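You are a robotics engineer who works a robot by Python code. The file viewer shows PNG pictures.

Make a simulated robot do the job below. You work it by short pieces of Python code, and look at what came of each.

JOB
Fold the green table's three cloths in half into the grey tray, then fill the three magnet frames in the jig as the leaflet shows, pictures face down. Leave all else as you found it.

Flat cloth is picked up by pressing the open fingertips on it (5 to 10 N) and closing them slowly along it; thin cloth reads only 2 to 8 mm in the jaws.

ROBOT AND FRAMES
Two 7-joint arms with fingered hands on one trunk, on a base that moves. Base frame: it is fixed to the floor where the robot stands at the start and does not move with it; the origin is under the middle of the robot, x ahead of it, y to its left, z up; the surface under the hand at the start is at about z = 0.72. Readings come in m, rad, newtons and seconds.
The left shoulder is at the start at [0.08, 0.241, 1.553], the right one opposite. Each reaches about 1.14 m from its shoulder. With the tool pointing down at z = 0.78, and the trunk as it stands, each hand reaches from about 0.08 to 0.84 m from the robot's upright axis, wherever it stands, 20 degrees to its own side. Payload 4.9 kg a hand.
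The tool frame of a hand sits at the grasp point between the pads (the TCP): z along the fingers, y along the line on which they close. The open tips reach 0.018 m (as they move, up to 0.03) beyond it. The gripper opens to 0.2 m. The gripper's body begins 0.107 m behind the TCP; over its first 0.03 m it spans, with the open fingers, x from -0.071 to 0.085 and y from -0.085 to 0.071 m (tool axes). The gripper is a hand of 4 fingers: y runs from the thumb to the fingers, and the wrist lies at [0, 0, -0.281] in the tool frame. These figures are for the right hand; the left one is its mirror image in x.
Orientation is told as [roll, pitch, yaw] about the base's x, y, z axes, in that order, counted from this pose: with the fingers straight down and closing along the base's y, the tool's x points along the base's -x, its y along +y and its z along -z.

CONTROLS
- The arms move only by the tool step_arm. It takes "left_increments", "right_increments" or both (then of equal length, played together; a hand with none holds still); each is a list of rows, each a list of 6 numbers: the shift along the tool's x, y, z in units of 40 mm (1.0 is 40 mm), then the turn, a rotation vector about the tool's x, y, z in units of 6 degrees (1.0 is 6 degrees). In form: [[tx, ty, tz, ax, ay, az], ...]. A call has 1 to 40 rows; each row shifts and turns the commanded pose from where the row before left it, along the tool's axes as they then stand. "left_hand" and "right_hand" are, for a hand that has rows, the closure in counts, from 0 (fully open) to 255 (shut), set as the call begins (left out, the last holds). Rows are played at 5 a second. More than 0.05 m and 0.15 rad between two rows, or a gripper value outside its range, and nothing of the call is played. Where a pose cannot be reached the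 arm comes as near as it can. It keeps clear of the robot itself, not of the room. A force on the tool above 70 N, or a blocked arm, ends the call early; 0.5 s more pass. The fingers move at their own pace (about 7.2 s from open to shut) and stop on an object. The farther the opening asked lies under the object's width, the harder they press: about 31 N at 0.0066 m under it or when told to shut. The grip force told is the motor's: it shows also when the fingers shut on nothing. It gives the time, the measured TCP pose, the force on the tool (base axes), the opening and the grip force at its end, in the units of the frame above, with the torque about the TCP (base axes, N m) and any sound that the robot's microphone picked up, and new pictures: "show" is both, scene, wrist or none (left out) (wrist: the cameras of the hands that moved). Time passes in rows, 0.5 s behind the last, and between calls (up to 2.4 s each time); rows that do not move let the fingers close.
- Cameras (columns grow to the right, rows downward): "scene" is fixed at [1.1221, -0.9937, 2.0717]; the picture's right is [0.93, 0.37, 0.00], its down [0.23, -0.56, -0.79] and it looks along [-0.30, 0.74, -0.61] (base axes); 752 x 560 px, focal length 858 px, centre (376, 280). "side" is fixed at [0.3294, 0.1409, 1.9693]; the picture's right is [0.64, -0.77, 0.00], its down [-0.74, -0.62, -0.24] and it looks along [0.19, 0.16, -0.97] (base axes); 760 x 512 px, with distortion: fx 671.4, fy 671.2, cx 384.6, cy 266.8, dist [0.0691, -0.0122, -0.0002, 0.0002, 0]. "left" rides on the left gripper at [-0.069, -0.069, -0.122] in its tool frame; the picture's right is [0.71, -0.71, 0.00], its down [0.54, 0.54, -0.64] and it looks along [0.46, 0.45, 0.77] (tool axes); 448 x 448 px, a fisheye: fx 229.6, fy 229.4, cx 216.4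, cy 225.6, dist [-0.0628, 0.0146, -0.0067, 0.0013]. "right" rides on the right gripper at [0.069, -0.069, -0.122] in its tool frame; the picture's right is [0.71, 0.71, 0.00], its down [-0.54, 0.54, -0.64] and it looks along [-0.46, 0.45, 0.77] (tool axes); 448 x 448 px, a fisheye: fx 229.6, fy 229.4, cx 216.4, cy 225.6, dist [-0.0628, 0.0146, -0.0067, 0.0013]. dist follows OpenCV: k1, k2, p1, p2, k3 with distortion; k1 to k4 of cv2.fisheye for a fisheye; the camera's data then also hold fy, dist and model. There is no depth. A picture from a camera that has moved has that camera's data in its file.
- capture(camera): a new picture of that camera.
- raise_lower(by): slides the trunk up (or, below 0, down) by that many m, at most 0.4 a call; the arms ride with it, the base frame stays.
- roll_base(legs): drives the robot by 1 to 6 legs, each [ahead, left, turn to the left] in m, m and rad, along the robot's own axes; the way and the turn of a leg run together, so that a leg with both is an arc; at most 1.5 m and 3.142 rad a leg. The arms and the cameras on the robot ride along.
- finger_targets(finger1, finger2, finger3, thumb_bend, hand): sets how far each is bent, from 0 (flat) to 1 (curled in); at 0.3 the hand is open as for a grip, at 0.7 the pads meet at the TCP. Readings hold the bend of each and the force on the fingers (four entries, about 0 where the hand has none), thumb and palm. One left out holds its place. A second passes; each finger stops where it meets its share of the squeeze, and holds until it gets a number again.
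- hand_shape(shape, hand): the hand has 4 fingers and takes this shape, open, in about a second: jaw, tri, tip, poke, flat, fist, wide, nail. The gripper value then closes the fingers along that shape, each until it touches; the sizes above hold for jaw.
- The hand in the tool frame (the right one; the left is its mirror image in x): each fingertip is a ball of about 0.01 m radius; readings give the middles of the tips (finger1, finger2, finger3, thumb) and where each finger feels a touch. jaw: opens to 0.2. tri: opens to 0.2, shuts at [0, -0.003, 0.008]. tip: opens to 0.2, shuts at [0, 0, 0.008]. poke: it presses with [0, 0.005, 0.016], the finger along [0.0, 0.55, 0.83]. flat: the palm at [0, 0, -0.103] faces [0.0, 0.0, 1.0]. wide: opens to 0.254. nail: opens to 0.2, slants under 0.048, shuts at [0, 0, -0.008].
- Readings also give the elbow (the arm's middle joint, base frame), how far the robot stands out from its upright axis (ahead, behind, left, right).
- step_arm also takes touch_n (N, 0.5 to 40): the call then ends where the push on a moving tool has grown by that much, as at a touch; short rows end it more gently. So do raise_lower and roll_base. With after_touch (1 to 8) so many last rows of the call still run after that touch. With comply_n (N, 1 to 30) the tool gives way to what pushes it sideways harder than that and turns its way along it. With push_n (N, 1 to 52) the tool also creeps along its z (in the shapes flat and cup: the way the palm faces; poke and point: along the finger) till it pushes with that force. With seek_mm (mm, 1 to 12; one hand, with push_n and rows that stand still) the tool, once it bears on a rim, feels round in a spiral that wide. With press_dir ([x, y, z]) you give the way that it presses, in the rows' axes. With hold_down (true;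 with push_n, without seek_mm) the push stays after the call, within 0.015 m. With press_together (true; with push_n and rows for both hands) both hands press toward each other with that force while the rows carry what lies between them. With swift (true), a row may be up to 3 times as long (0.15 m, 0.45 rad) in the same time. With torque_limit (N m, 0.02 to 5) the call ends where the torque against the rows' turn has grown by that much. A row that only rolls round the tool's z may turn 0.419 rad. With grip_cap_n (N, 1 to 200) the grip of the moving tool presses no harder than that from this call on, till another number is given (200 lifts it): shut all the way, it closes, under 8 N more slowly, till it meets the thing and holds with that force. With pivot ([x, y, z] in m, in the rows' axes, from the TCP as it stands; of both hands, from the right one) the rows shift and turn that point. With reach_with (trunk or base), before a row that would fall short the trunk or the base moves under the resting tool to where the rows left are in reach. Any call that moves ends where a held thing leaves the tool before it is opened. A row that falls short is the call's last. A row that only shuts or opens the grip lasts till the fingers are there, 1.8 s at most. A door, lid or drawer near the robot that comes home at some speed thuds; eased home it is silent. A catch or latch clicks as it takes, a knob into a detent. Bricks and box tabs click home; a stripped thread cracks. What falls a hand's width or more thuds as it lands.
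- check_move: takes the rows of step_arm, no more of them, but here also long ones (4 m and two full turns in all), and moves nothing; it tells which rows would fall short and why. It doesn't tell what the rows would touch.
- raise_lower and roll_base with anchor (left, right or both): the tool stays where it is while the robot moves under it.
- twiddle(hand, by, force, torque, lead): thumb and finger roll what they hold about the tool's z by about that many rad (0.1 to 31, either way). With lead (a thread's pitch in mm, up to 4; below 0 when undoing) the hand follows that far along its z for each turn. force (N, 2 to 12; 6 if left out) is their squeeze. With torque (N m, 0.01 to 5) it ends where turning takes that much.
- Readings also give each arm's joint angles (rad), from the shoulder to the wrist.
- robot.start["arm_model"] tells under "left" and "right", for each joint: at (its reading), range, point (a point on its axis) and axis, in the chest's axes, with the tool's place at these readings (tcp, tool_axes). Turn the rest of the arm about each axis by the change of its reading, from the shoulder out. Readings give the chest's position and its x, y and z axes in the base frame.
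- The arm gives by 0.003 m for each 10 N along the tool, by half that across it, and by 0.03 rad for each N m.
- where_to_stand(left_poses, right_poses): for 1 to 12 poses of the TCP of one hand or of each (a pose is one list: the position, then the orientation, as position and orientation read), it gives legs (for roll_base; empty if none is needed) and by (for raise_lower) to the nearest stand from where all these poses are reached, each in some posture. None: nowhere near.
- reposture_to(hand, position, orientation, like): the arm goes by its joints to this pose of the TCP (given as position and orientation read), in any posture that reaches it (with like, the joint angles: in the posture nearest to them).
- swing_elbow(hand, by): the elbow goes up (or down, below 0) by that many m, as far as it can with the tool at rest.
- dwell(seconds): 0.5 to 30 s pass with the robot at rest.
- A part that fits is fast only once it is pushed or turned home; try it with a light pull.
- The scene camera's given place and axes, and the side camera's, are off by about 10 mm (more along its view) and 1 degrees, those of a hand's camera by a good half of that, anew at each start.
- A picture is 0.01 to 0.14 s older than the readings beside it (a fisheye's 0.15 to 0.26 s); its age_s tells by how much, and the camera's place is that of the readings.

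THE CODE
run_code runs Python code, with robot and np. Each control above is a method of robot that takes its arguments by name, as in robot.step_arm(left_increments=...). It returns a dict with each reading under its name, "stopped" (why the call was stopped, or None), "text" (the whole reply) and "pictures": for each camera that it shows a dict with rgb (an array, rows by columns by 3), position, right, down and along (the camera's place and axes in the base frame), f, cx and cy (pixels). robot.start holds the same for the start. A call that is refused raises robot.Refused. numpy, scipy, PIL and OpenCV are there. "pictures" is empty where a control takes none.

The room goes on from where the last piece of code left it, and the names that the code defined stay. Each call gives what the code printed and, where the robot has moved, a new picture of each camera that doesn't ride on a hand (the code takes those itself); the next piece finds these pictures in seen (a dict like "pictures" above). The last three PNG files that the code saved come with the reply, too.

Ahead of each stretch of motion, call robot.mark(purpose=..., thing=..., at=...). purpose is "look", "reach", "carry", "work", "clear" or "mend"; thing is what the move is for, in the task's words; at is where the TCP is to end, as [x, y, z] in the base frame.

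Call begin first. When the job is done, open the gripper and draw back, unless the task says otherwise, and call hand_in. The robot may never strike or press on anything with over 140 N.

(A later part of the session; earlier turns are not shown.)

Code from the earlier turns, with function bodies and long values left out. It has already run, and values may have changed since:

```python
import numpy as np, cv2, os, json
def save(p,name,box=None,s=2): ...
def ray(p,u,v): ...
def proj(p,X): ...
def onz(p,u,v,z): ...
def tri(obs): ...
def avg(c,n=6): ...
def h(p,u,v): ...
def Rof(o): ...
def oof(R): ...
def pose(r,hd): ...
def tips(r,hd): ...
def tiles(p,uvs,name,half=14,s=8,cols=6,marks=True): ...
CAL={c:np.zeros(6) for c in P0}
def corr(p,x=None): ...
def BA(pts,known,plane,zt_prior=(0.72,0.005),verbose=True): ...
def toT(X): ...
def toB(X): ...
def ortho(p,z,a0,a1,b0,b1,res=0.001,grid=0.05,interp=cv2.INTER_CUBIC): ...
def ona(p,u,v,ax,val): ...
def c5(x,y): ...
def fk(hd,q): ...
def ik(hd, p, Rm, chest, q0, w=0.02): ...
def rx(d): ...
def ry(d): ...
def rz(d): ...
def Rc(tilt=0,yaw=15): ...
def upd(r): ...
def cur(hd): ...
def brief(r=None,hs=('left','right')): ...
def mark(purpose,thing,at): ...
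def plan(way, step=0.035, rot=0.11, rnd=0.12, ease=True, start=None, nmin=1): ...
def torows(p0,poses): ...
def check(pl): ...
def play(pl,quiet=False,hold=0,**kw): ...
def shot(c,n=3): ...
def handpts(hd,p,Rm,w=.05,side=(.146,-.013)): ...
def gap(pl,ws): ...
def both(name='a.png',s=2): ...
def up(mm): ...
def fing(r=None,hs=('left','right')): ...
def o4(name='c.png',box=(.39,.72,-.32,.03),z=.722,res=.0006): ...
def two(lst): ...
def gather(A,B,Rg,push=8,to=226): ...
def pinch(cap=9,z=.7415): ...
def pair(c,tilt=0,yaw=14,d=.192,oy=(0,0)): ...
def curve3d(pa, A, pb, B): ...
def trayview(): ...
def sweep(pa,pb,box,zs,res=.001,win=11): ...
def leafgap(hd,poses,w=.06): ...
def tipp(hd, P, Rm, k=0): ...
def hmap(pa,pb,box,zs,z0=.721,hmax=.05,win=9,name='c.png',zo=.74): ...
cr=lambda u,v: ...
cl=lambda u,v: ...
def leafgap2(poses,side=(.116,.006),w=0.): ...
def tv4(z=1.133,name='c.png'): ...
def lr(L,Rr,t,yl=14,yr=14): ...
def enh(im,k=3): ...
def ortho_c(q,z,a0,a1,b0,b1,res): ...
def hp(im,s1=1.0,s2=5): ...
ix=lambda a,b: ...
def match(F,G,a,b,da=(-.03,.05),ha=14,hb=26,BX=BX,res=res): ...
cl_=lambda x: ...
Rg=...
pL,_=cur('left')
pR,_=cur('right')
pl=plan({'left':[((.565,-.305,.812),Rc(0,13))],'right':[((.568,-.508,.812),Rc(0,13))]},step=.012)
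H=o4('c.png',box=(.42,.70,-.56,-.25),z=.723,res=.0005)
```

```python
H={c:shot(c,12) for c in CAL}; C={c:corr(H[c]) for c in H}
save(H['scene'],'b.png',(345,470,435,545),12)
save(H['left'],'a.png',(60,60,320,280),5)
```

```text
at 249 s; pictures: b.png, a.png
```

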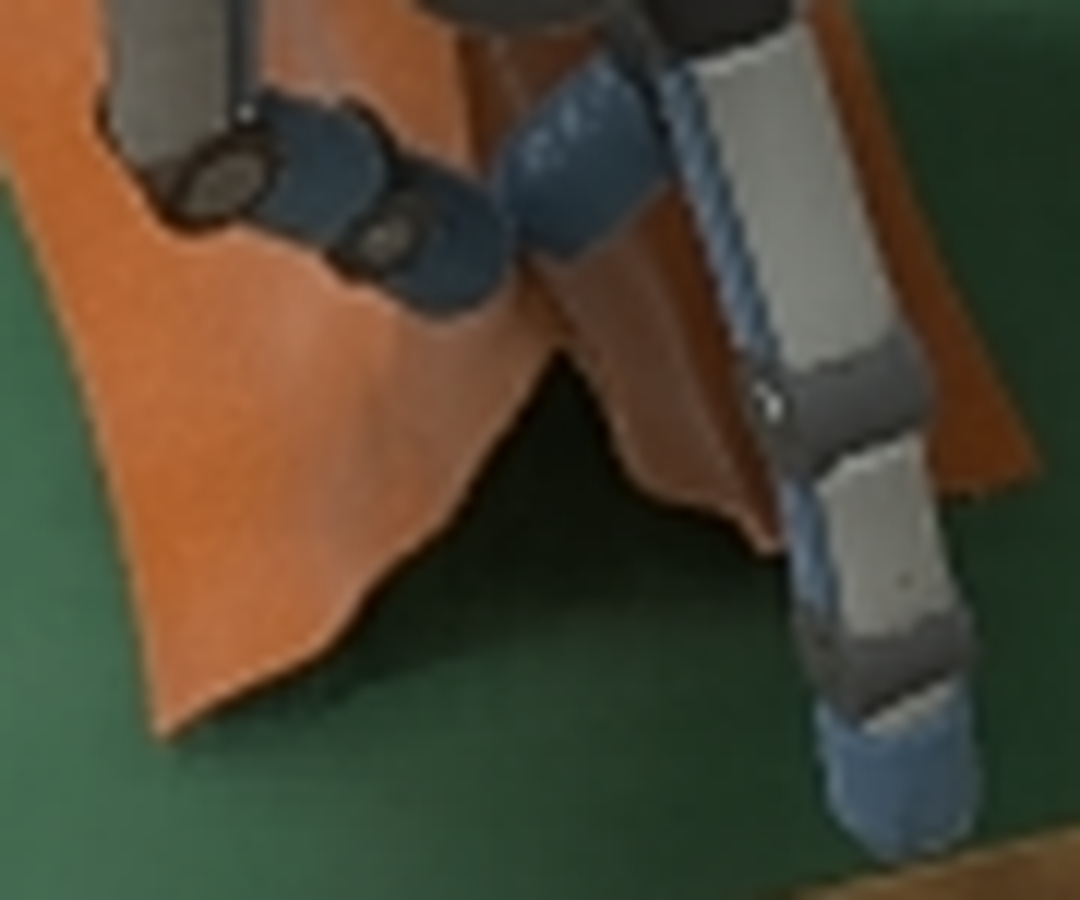

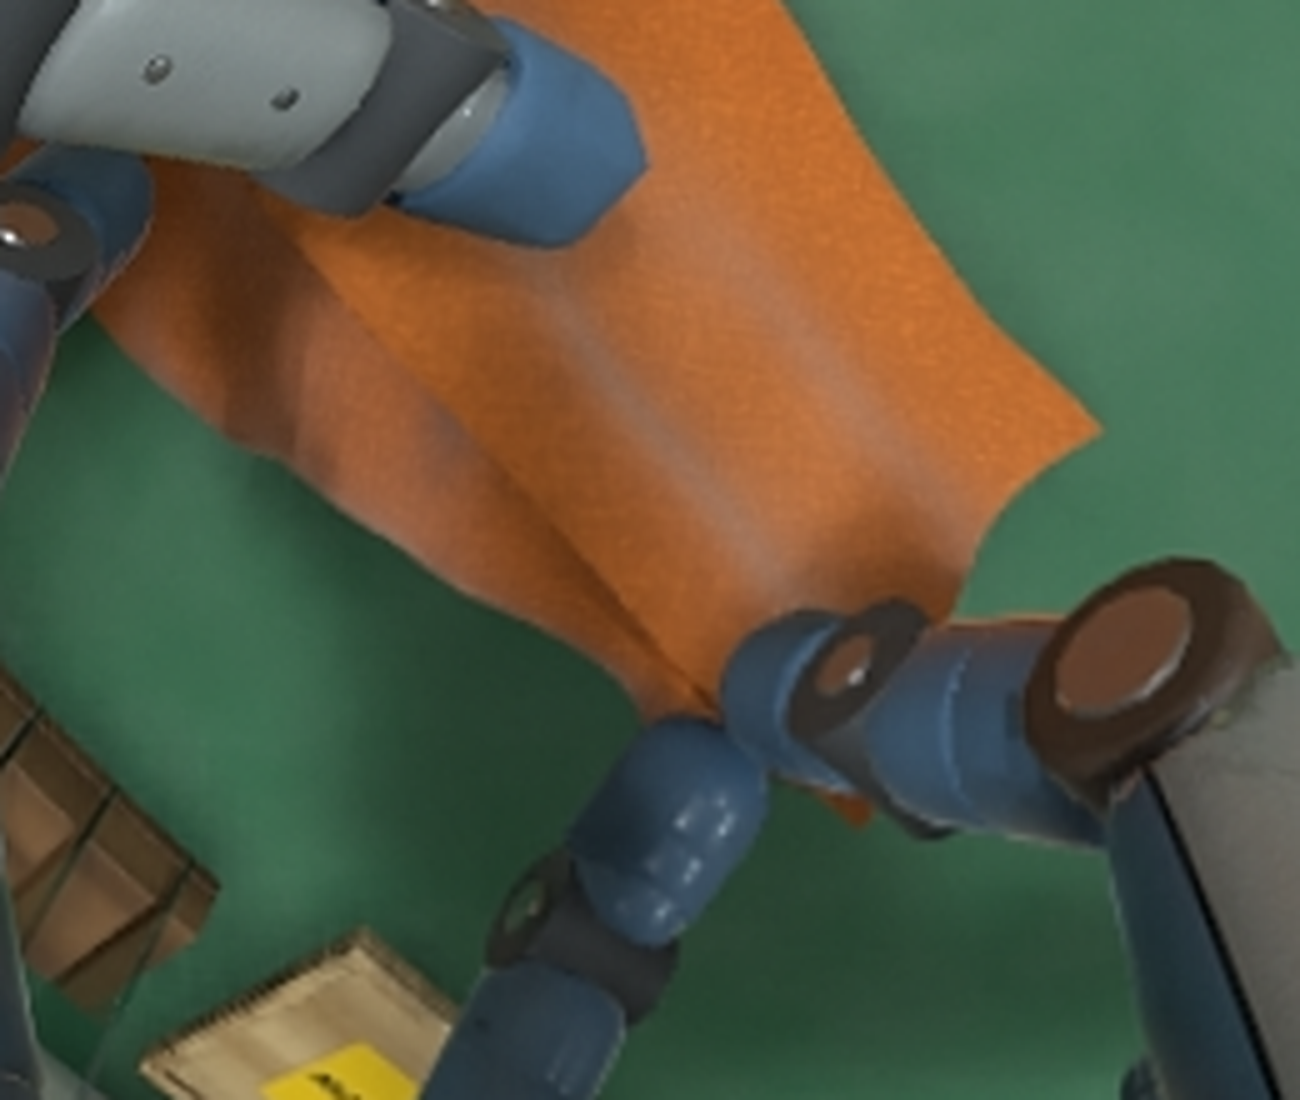

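```python
d=.203
way=[pair((.565,-.406,.90),4,14,d),pair((.555,-.405,1.10),24,14,d),pair((.60,-.402,1.305),40,14,d)]
pl=plan(two(way),step=[.02,.035,.035]); check(pl); print(gap(pl,[0.]).min())
r=play(pl); robot.dwell(seconds=.5)
H={c:shot(c,8) for c in CAL}; C={c:corr(H[c]) for c in H}
save(np.hstack([H['left']['rgb'][0:260,40:320],H['right']['rgb'][0:260,140:448]]),'a.png',s=3)
uv=proj(C['scene'],toB(np.array([.6,-.46,1.25])))[0]; print(uv); u0,v0=int(uv[0]-60),int(uv[1]-60)
save(H['scene'],'b.png',(u0,v0,u0+120,v0+120),8); print(u0,v0)
```

```text
CHECK 18 every row is in reach
left fingertips at the last pose, as now bent (base frame): [[0.747, 0.054, 1.319], [0.663, 0.134, 1.309], [0.575, 0.205, 1.283], [0.656, 0.123, 1.295]]
right fingertips at the last pose, as now bent (base frame): [[0.688, 0.05, 1.285], [0.786, -0.027, 1.308], [0.869, -0.107, 1.319], [0.779, -0.038, 1.295]]
0.018
t 253.7 stopped: None
  left p [ 0.5978 -0.3016  1.3053] z [ 0.647  0.003 -0.763] y [0.74  0.241 0.628] F [1.7 0.4 0.7] w 0.0149 g 9.0 elb [ 0.15 -0.24  1.2 ] q [-1.33  0.81  0.65  2.01 -0.93 -1.82  0.31]
  right p [ 0.5971 -0.5039  1.3051] z [ 0.646  0.005 -0.764] y [0.74  0.241 0.628] F [ 1.   3.  -0.4] w 0.0124 g 8.7 elb [ 0.17 -0.82  1.42] q [ 1.39  1.4  -1.38  2.42  1.02 -1.43  0.74]
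  >> left joints allow a turn about the tool's z of: [3.491, -2.793]
  >> right joints allow a turn about the tool's z of: [2.793, -4.189]
[400.135 278.367]
340 218
at 254 s; pictures: scene, side, a.png, b.png
```

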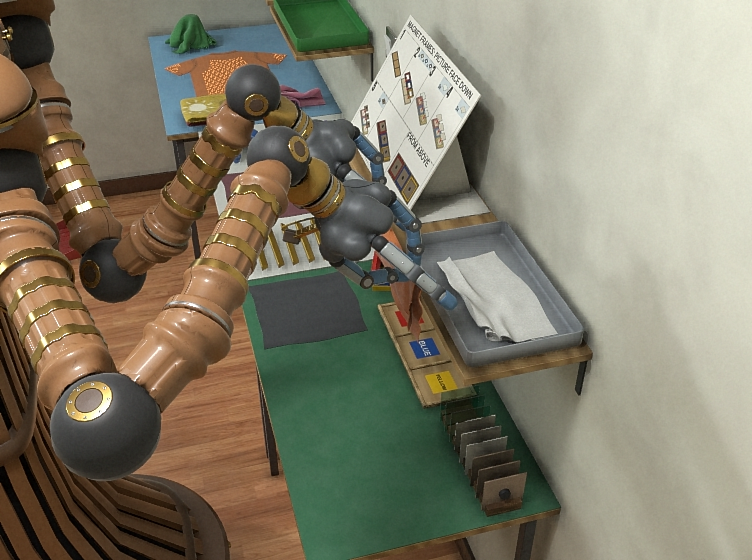

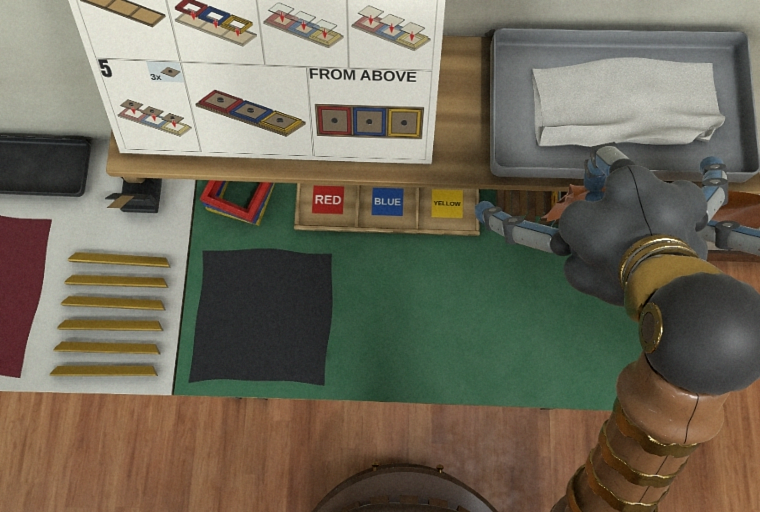

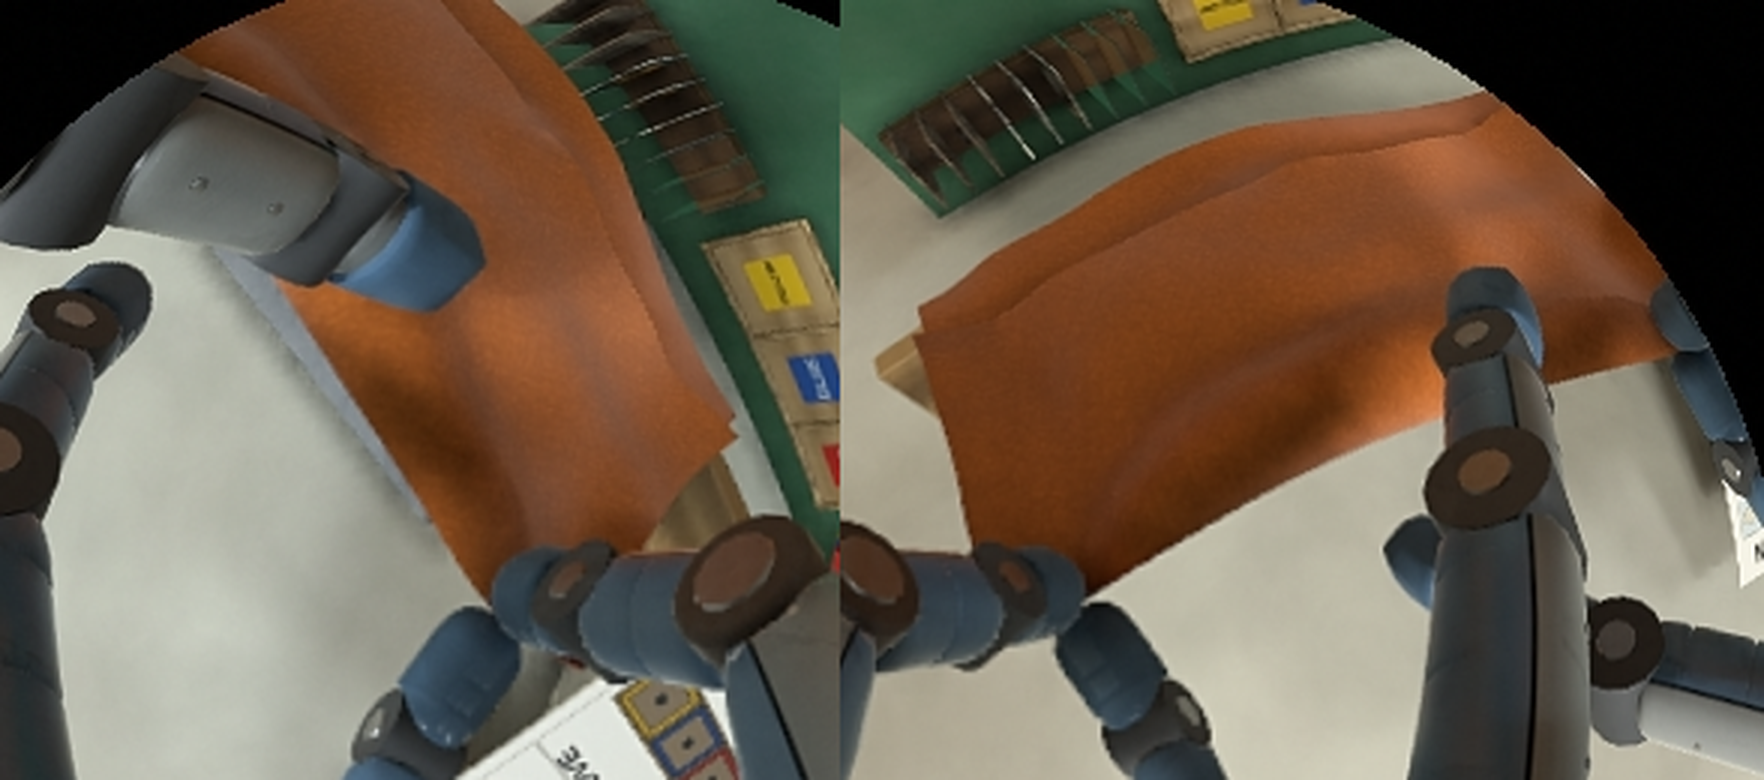

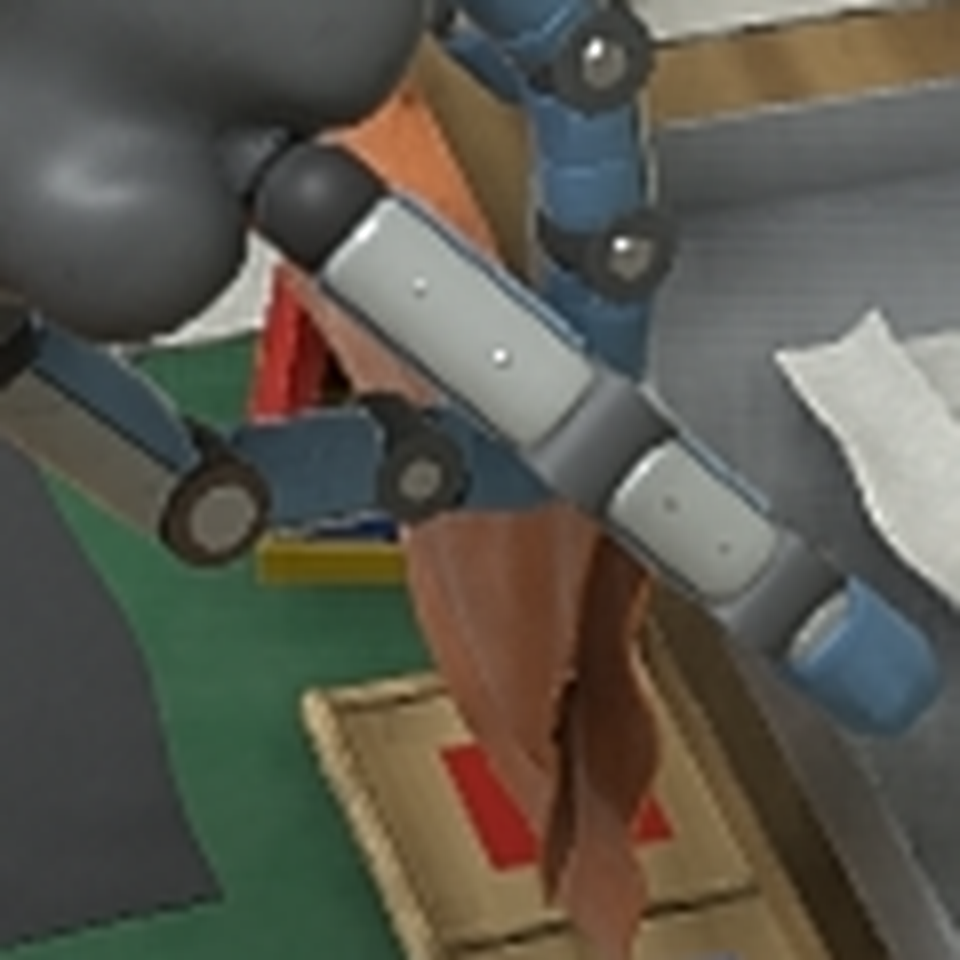

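```python
print('right cam near/far')
for (u,v),(u2,v2) in [((913,336),(919,305)),((1020,303),(1000,250)),((1150,222),(1130,180)),((1310,157),(1300,120)),((1450,135),(1440,104))]:
    print(ona(C['right'],*cr(u,v),0,.603).round(3),ona(C['right'],*cr(u2,v2),0,.608).round(3))
print('left cam'); 
for (u,v),(u2,v2) in [((738,437),(735,415)),((660,340),(680,320)),((600,190),(625,175)),((520,95),(555,60))]:
    print(ona(C['left'],*cl(u,v),0,.603).round(3),ona(C['left'],*cl(u2,v2),0,.608).round(3))
X,e=tri([(C['scene'],548/8+340-.45,903/8+218-.45),(C['right'],*cr(913,336))]); print('near R',toT(X),e)
save(H['scene'],'b.png',(385,290,445,350),14)
save(H['side'],'c.png',(525,170,605,240),14)
```

```text
right cam near/far
[ 0.603 -0.522  1.184] [ 0.608 -0.518  1.166]
[ 0.603 -0.484  1.198] [ 0.608 -0.483  1.164]
[ 0.603 -0.436  1.193] [ 0.608 -0.431  1.163]
[ 0.603 -0.376  1.193] [ 0.608 -0.364  1.167]
[ 0.603 -0.323  1.201] [ 0.608 -0.308  1.178]
left cam
[ 0.603 -0.276  1.187] [ 0.608 -0.279  1.176]
[ 0.603 -0.322  1.202] [ 0.608 -0.32   1.18 ]
[ 0.603 -0.371  1.189] [ 0.608 -0.372  1.165]
[ 0.603 -0.41   1.195] [ 0.608 -0.422  1.159]
near R [ 0.5956 -0.5187  1.192 ] [0.0002, 0.0002]
at 254 s; pictures: b.png, c.png
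```

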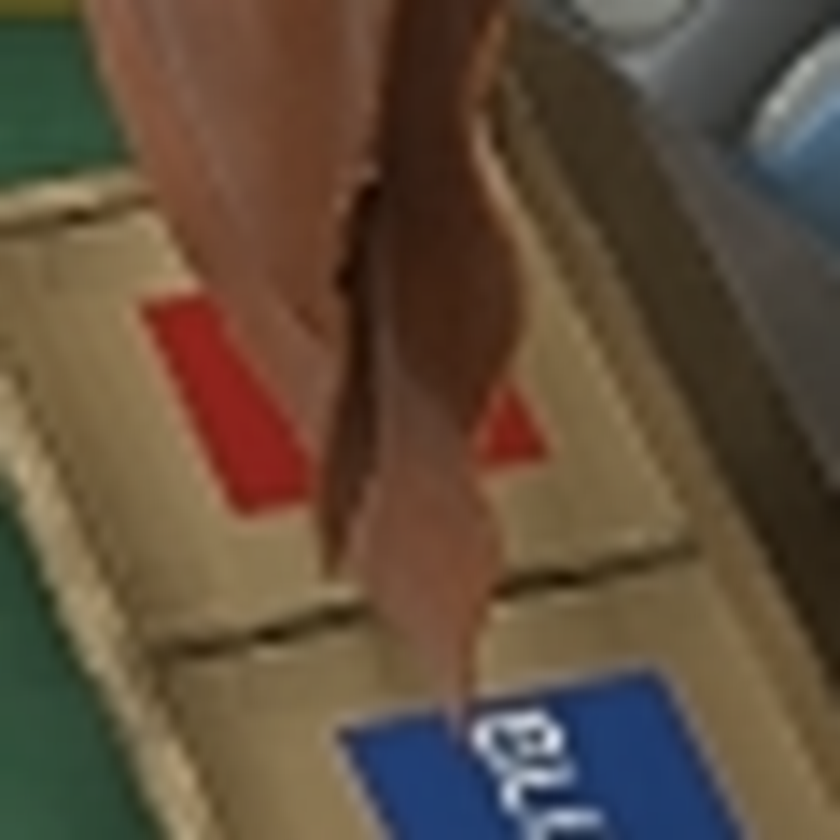

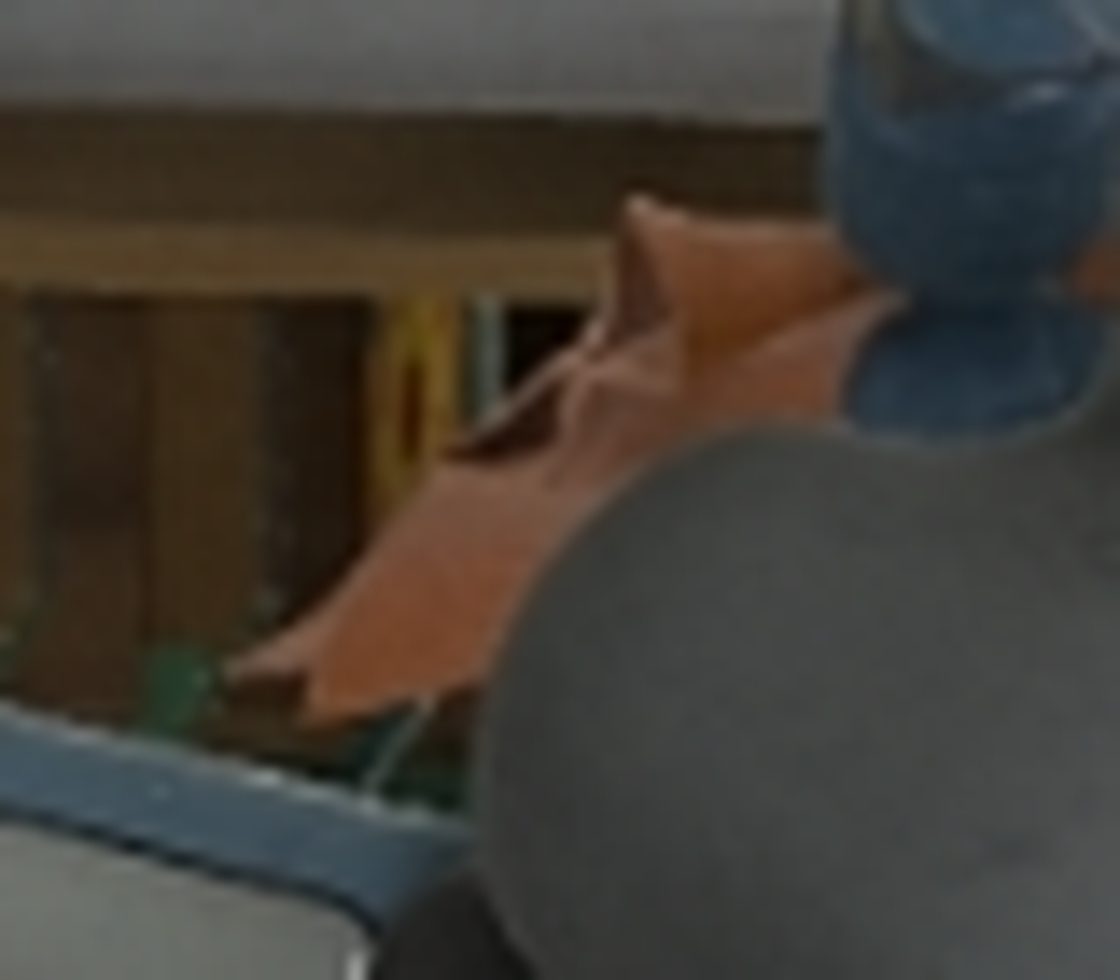

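```python
X,e=tri([(C['scene'],465/14+385-.46,750/14+290-.46),(C['right'],*cr(919,305))]); print('far R',toT(X),e)
X,e=tri([(C['scene'],330/14+385-.46,582/14+290-.46),(C['right'],*cr(913,336))]); print('near R',toT(X),e)
X,e=tri([(C['side'],222/14+525-.46,674/14+170-.46),(C['left'],*cl(735,415))]); print('far L',toT(X),e)
X,e=tri([(C['side'],303/14+525-.46,724/14+170-.46),(C['left'],*cl(738,437))]); print('near L',toT(X),e)
```

```text
far R [ 0.6119 -0.5193  1.1618] [0.0004, 0.0004]
near R [ 0.5959 -0.519   1.1911] [0.0002, 0.0002]
far L [ 0.6126 -0.2756  1.1692] [0.0001, 0.0001]
near L [ 0.6015 -0.2778  1.1898] [0.0001, 0.0001]
at 254 s; pictures: none, as the robot has not moved
```

```python
bc=-.403
way=[pair((.80,bc,1.312),42,14,d),pair((.829,bc,1.29),42,14,d),pair((.831,bc,1.266),42,14,d),pair((.846,bc,1.240),42,14,d),pair((.835,bc,1.229),41,14,d),pair((.812,bc,1.209),38,14,d)]
pl=plan(two(way),step=[.03,.015,.009,.007,.007,.008],rnd=.05)
check(pl); print(leafgap2(pl['left'][1]).min(), max(handpts(hd,*p,w=0.,side=(.116,.006))[:,[0,3]].sum(1).max() for hd in pl for p in pl[hd][1]))
r=play(pl)
H=tv4(); save(H['scene'],'b.png',(460,230,590,370),8)
```

```text
CHECK 24 every row is in reach
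left fingertips at the last pose, as now bent (base frame): [[0.915, 0.186, 1.221], [0.832, 0.265, 1.212], [0.743, 0.336, 1.187], [0.824, 0.254, 1.199]]
right fingertips at the last pose, as now bent (base frame): [[0.859, 0.18, 1.189], [0.957, 0.103, 1.212], [1.04, 0.024, 1.222], [0.95, 0.092, 1.2]]
0.035 0.8827327553965713
t 259.4 stopped: None
  left p [ 0.8121 -0.3019  1.2079] z [ 0.615  0.002 -0.789] y [0.765 0.243 0.597] F [ 3.  -1.   2.1] w 0.0149 g 8.9 elb [ 0.27 -0.22  1.25] q [-1.02  0.94  0.73  1.44 -0.77 -1.46  0.38]
  right p [ 0.8122 -0.5053  1.2097] z [ 0.616 -0.002 -0.788] y [0.766 0.237 0.598] F [0.1 1.7 1.6] w 0.0124 g 9.0 elb [ 0.3  -0.75  1.39] q [ 1.04  1.34 -1.48  1.81  0.9  -1.22  0.55]
  >> left joints allow a turn about the tool's z of: [4.712, -2.793]
  >> right joints allow a turn about the tool's z of: [3.665, -4.014]
at 260 s; pictures: scene, side, c.png, b.png
```

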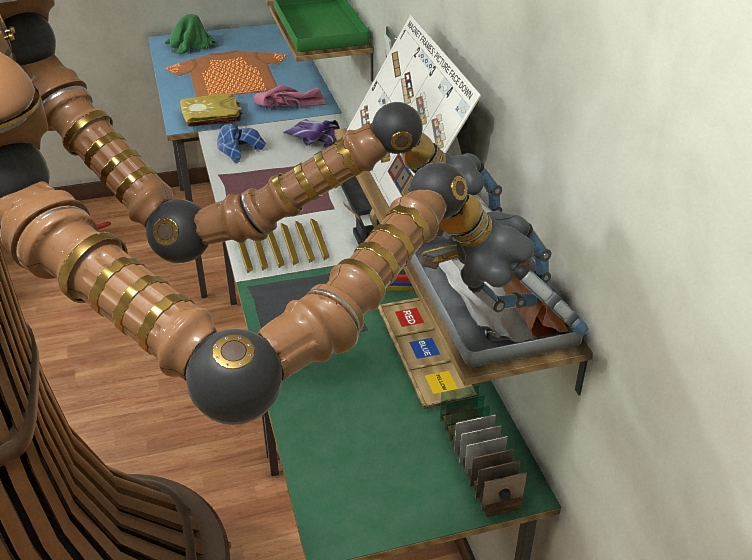

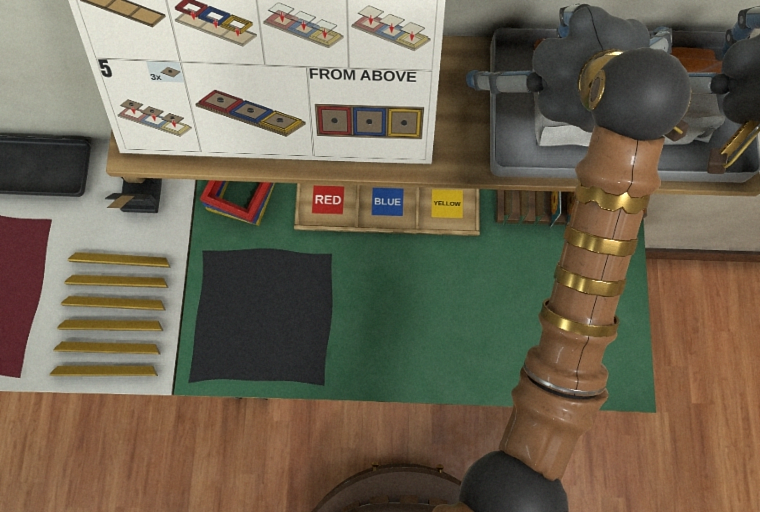

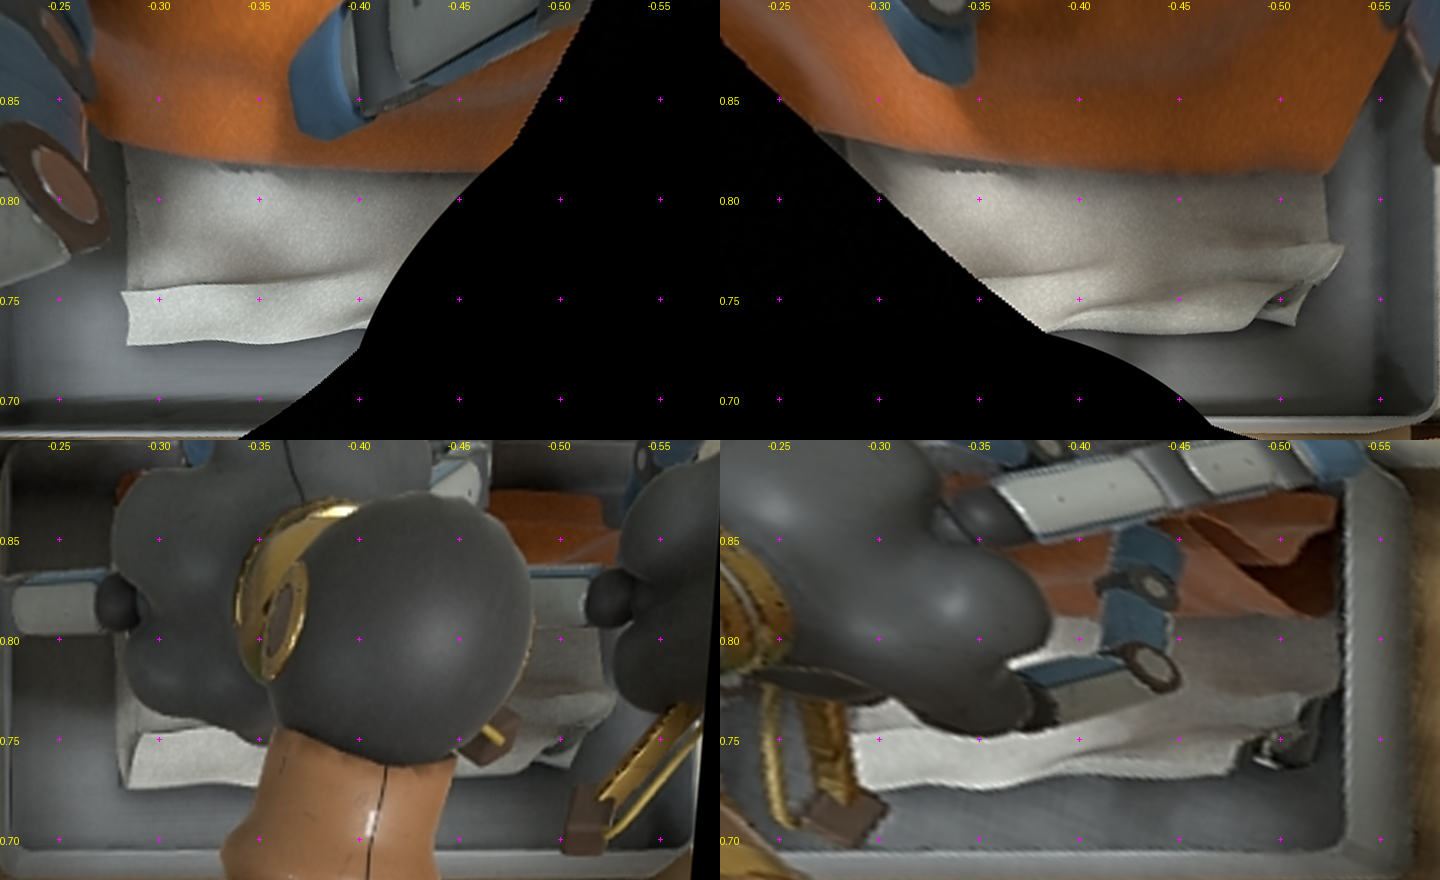

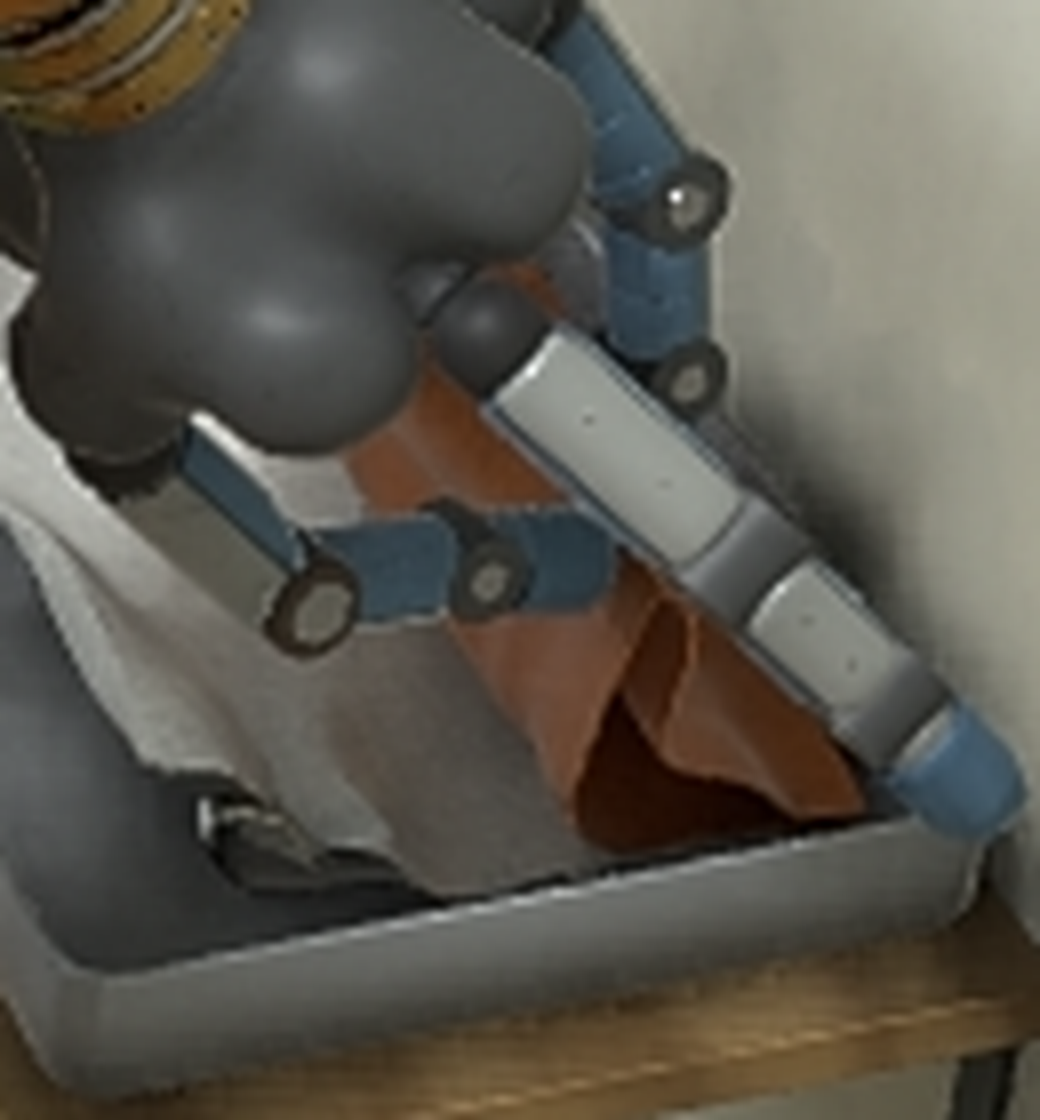

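```python
def pr(a,z,t,roll=0): 
    (pl_,Rl),(pr_,Rr)=pair((a,bc,z),t,14,d); return (pl_,rx(-roll)@Rl),(pr_,rx(roll)@Rr)
way=[pr(.789,1.193,30),pr(.765,1.175,17,2),pr(.746,1.162,4,5)]
pl=plan(two(way),step=.008,rot=.08,rnd=.08)
check(pl); print(leafgap2(pl['left'][1],side=(.146,-.013),w=.04),gap(pl,[0.]).min())
r=play(pl)
H=tv4(); save(H['scene'],'b.png',(440,220,590,370),7)
save(np.hstack([H['left']['rgb'][0:300,40:380],H['right']['rgb'][0:300,100:448]]),'a.png',s=2.6)
```

```text
CHECK 12 every row is in reach
left fingertips at the last pose, as now bent (base frame): [[0.865, 0.147, 1.169], [0.78, 0.225, 1.16], [0.684, 0.289, 1.145], [0.769, 0.21, 1.157]]
right fingertips at the last pose, as now bent (base frame): [[0.8, 0.135, 1.168], [0.904, 0.063, 1.16], [0.99, -0.014, 1.149], [0.893, 0.049, 1.156]]
[0.022 0.019 0.015 0.012 0.01  0.008 0.007 0.006 0.006 0.006 0.007 0.007] 0.022
t 262.3 stopped: None
  left p [ 0.7457 -0.3013  1.1631] z [ 0.066 -0.092 -0.994] y [0.969 0.244 0.042] F [ 1.9 -2.5  1. ] w 0.0149 g 8.9 elb [ 0.33 -0.22  1.32] q [-0.91  1.13  0.86  1.18 -0.74 -1.88  0.34]
  right p [ 0.746  -0.5049  1.1617] z [ 0.072  0.088 -0.994] y [0.968 0.236 0.091] F [1.  1.8 1.5] w 0.0124 g 9.0 elb [ 0.35 -0.71  1.41] q [ 0.91  1.4  -1.46  1.51  1.42 -1.56  0.33]
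  >> left joints allow a turn about the tool's z of: [4.014, -2.793]
  >> right joints allow a turn about the tool's z of: [2.793, -3.316]
at 262 s; pictures: scene, side, c.png, b.png, a.png
```

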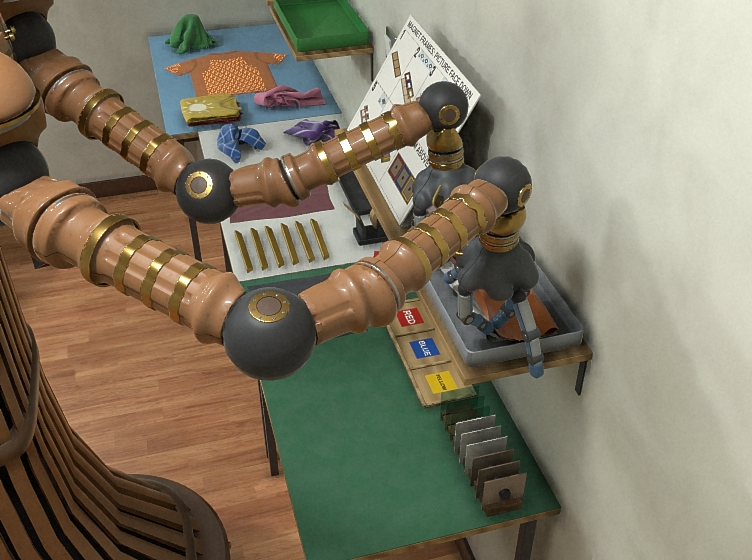

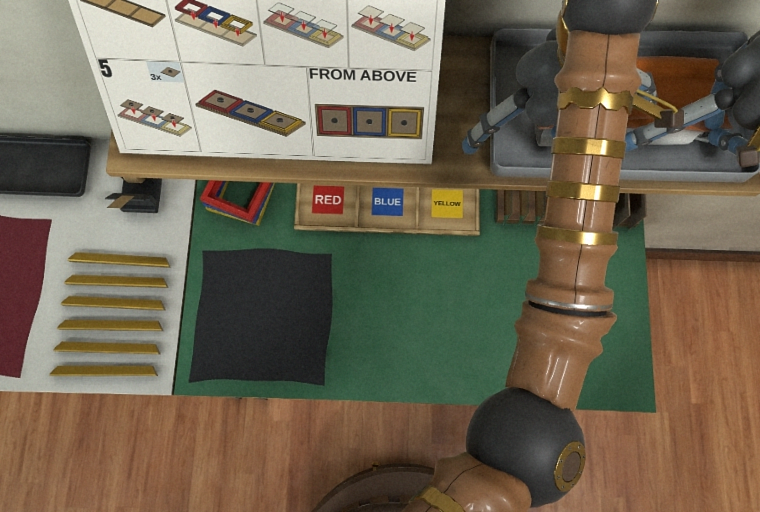

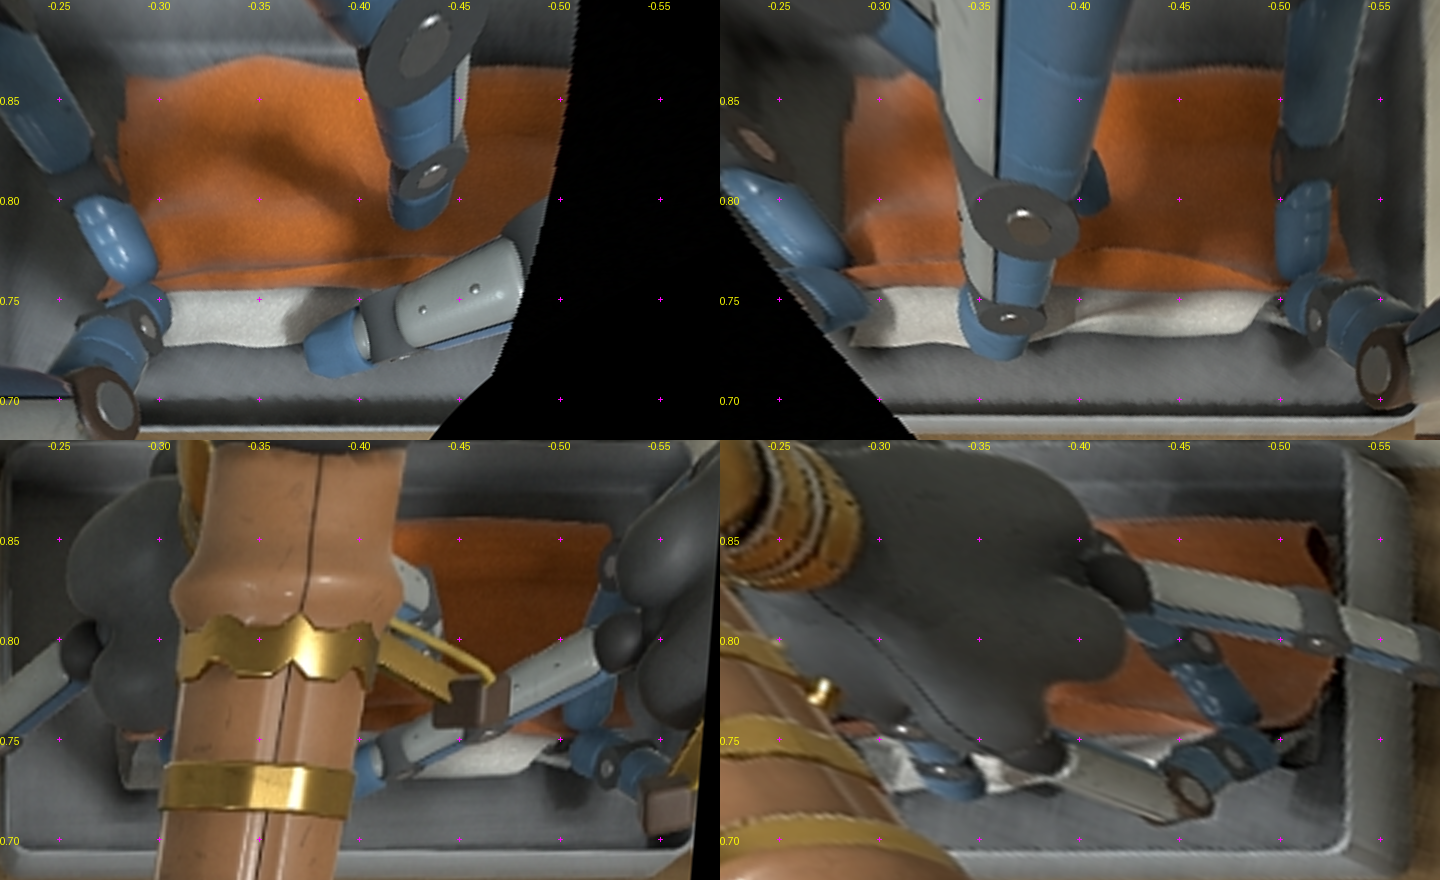

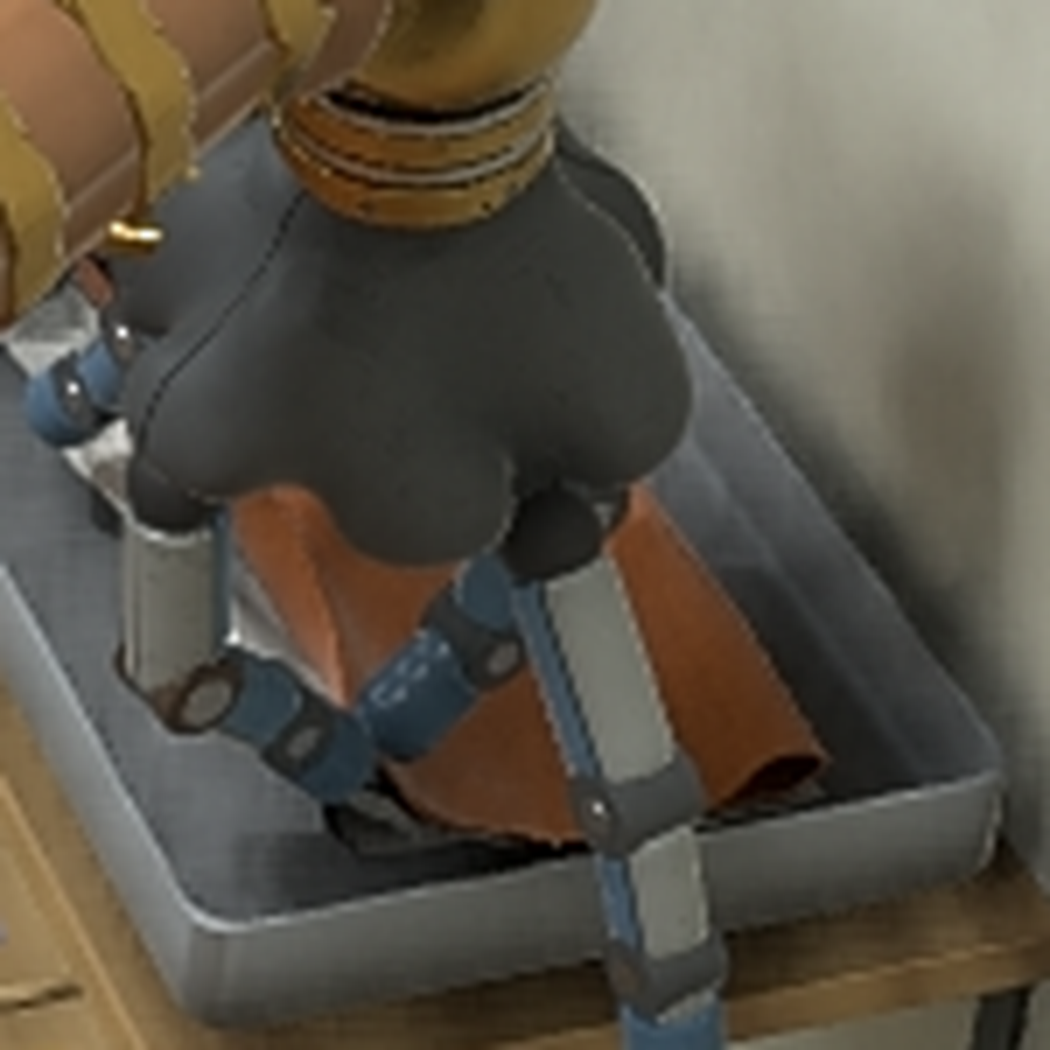

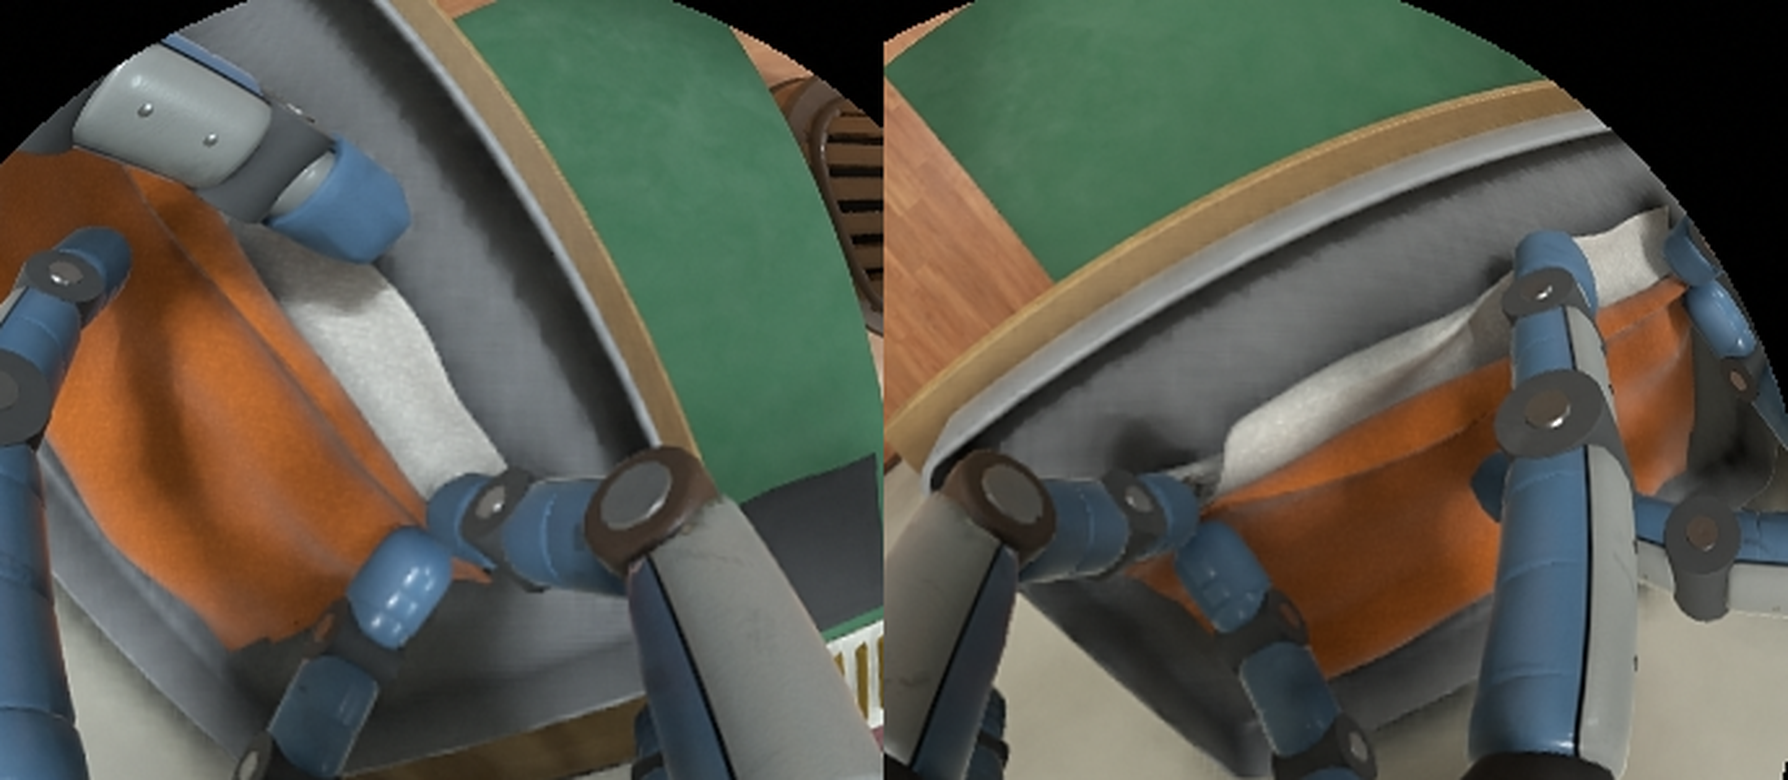

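```python
pL,RL=cur('left'); pR,RR=cur('right')
way=[((pL+[-.002,-.005,.004],RL),(pR+[-.002,-.003,.004],RR))]
pl=plan(two(way),nmin=4,ease=False); print(leafgap2(pl['left'][1],side=(.146,-.013),w=.04))
mark('clear','orange cloth',(.60,-.41,1.21))
r=play(pl,left_hand=208,right_hand=208,quiet=True); print(r['stopped'])
way=[pair((.738,-.418,1.195),4,14,.206),pair((.70,-.42,1.215),8,14,.206),pair((.58,-.39,1.20),14,14,.206)]
pl=plan(two(way),step=[.012,.02,.035]); print(leafgap2(pl['left'][1],side=(.146,-.013),w=.04),gap(pl,[.04]).min())
r=play(pl)
H=trayview()
```

```text
[0.009 0.01  0.012 0.013]
None
[0.016 0.023 0.033 0.046 0.063 0.083 0.105 0.13  0.152 0.163] 0.024
t 266.7 stopped: None
  left p [ 0.5781 -0.2879  1.2005] z [ 0.242 -0.001 -0.97 ] y [0.942 0.24  0.234] F [ 2.2 -0.7 -0.5] w 0.0364 g 0.1 elb [ 0.12 -0.32  1.32] q [-1.49  1.16  1.22  1.83 -1.18 -1.74  0.06]
  right p [ 0.5788 -0.4939  1.2002] z [ 0.239 -0.002 -0.971] y [0.943 0.24  0.231] F [0.3 2.5 1.1] w 0.0364 g 0.1 elb [ 0.23 -0.79  1.42] q [ 1.23  1.41 -1.49  2.19  1.28 -1.58  0.68]
  >> left joints allow a turn about the tool's z of: [3.142, -1.222]
  >> right joints allow a turn about the tool's z of: [2.443, -3.665]
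at 267 s; pictures: scene, side, c.png, b.png
```

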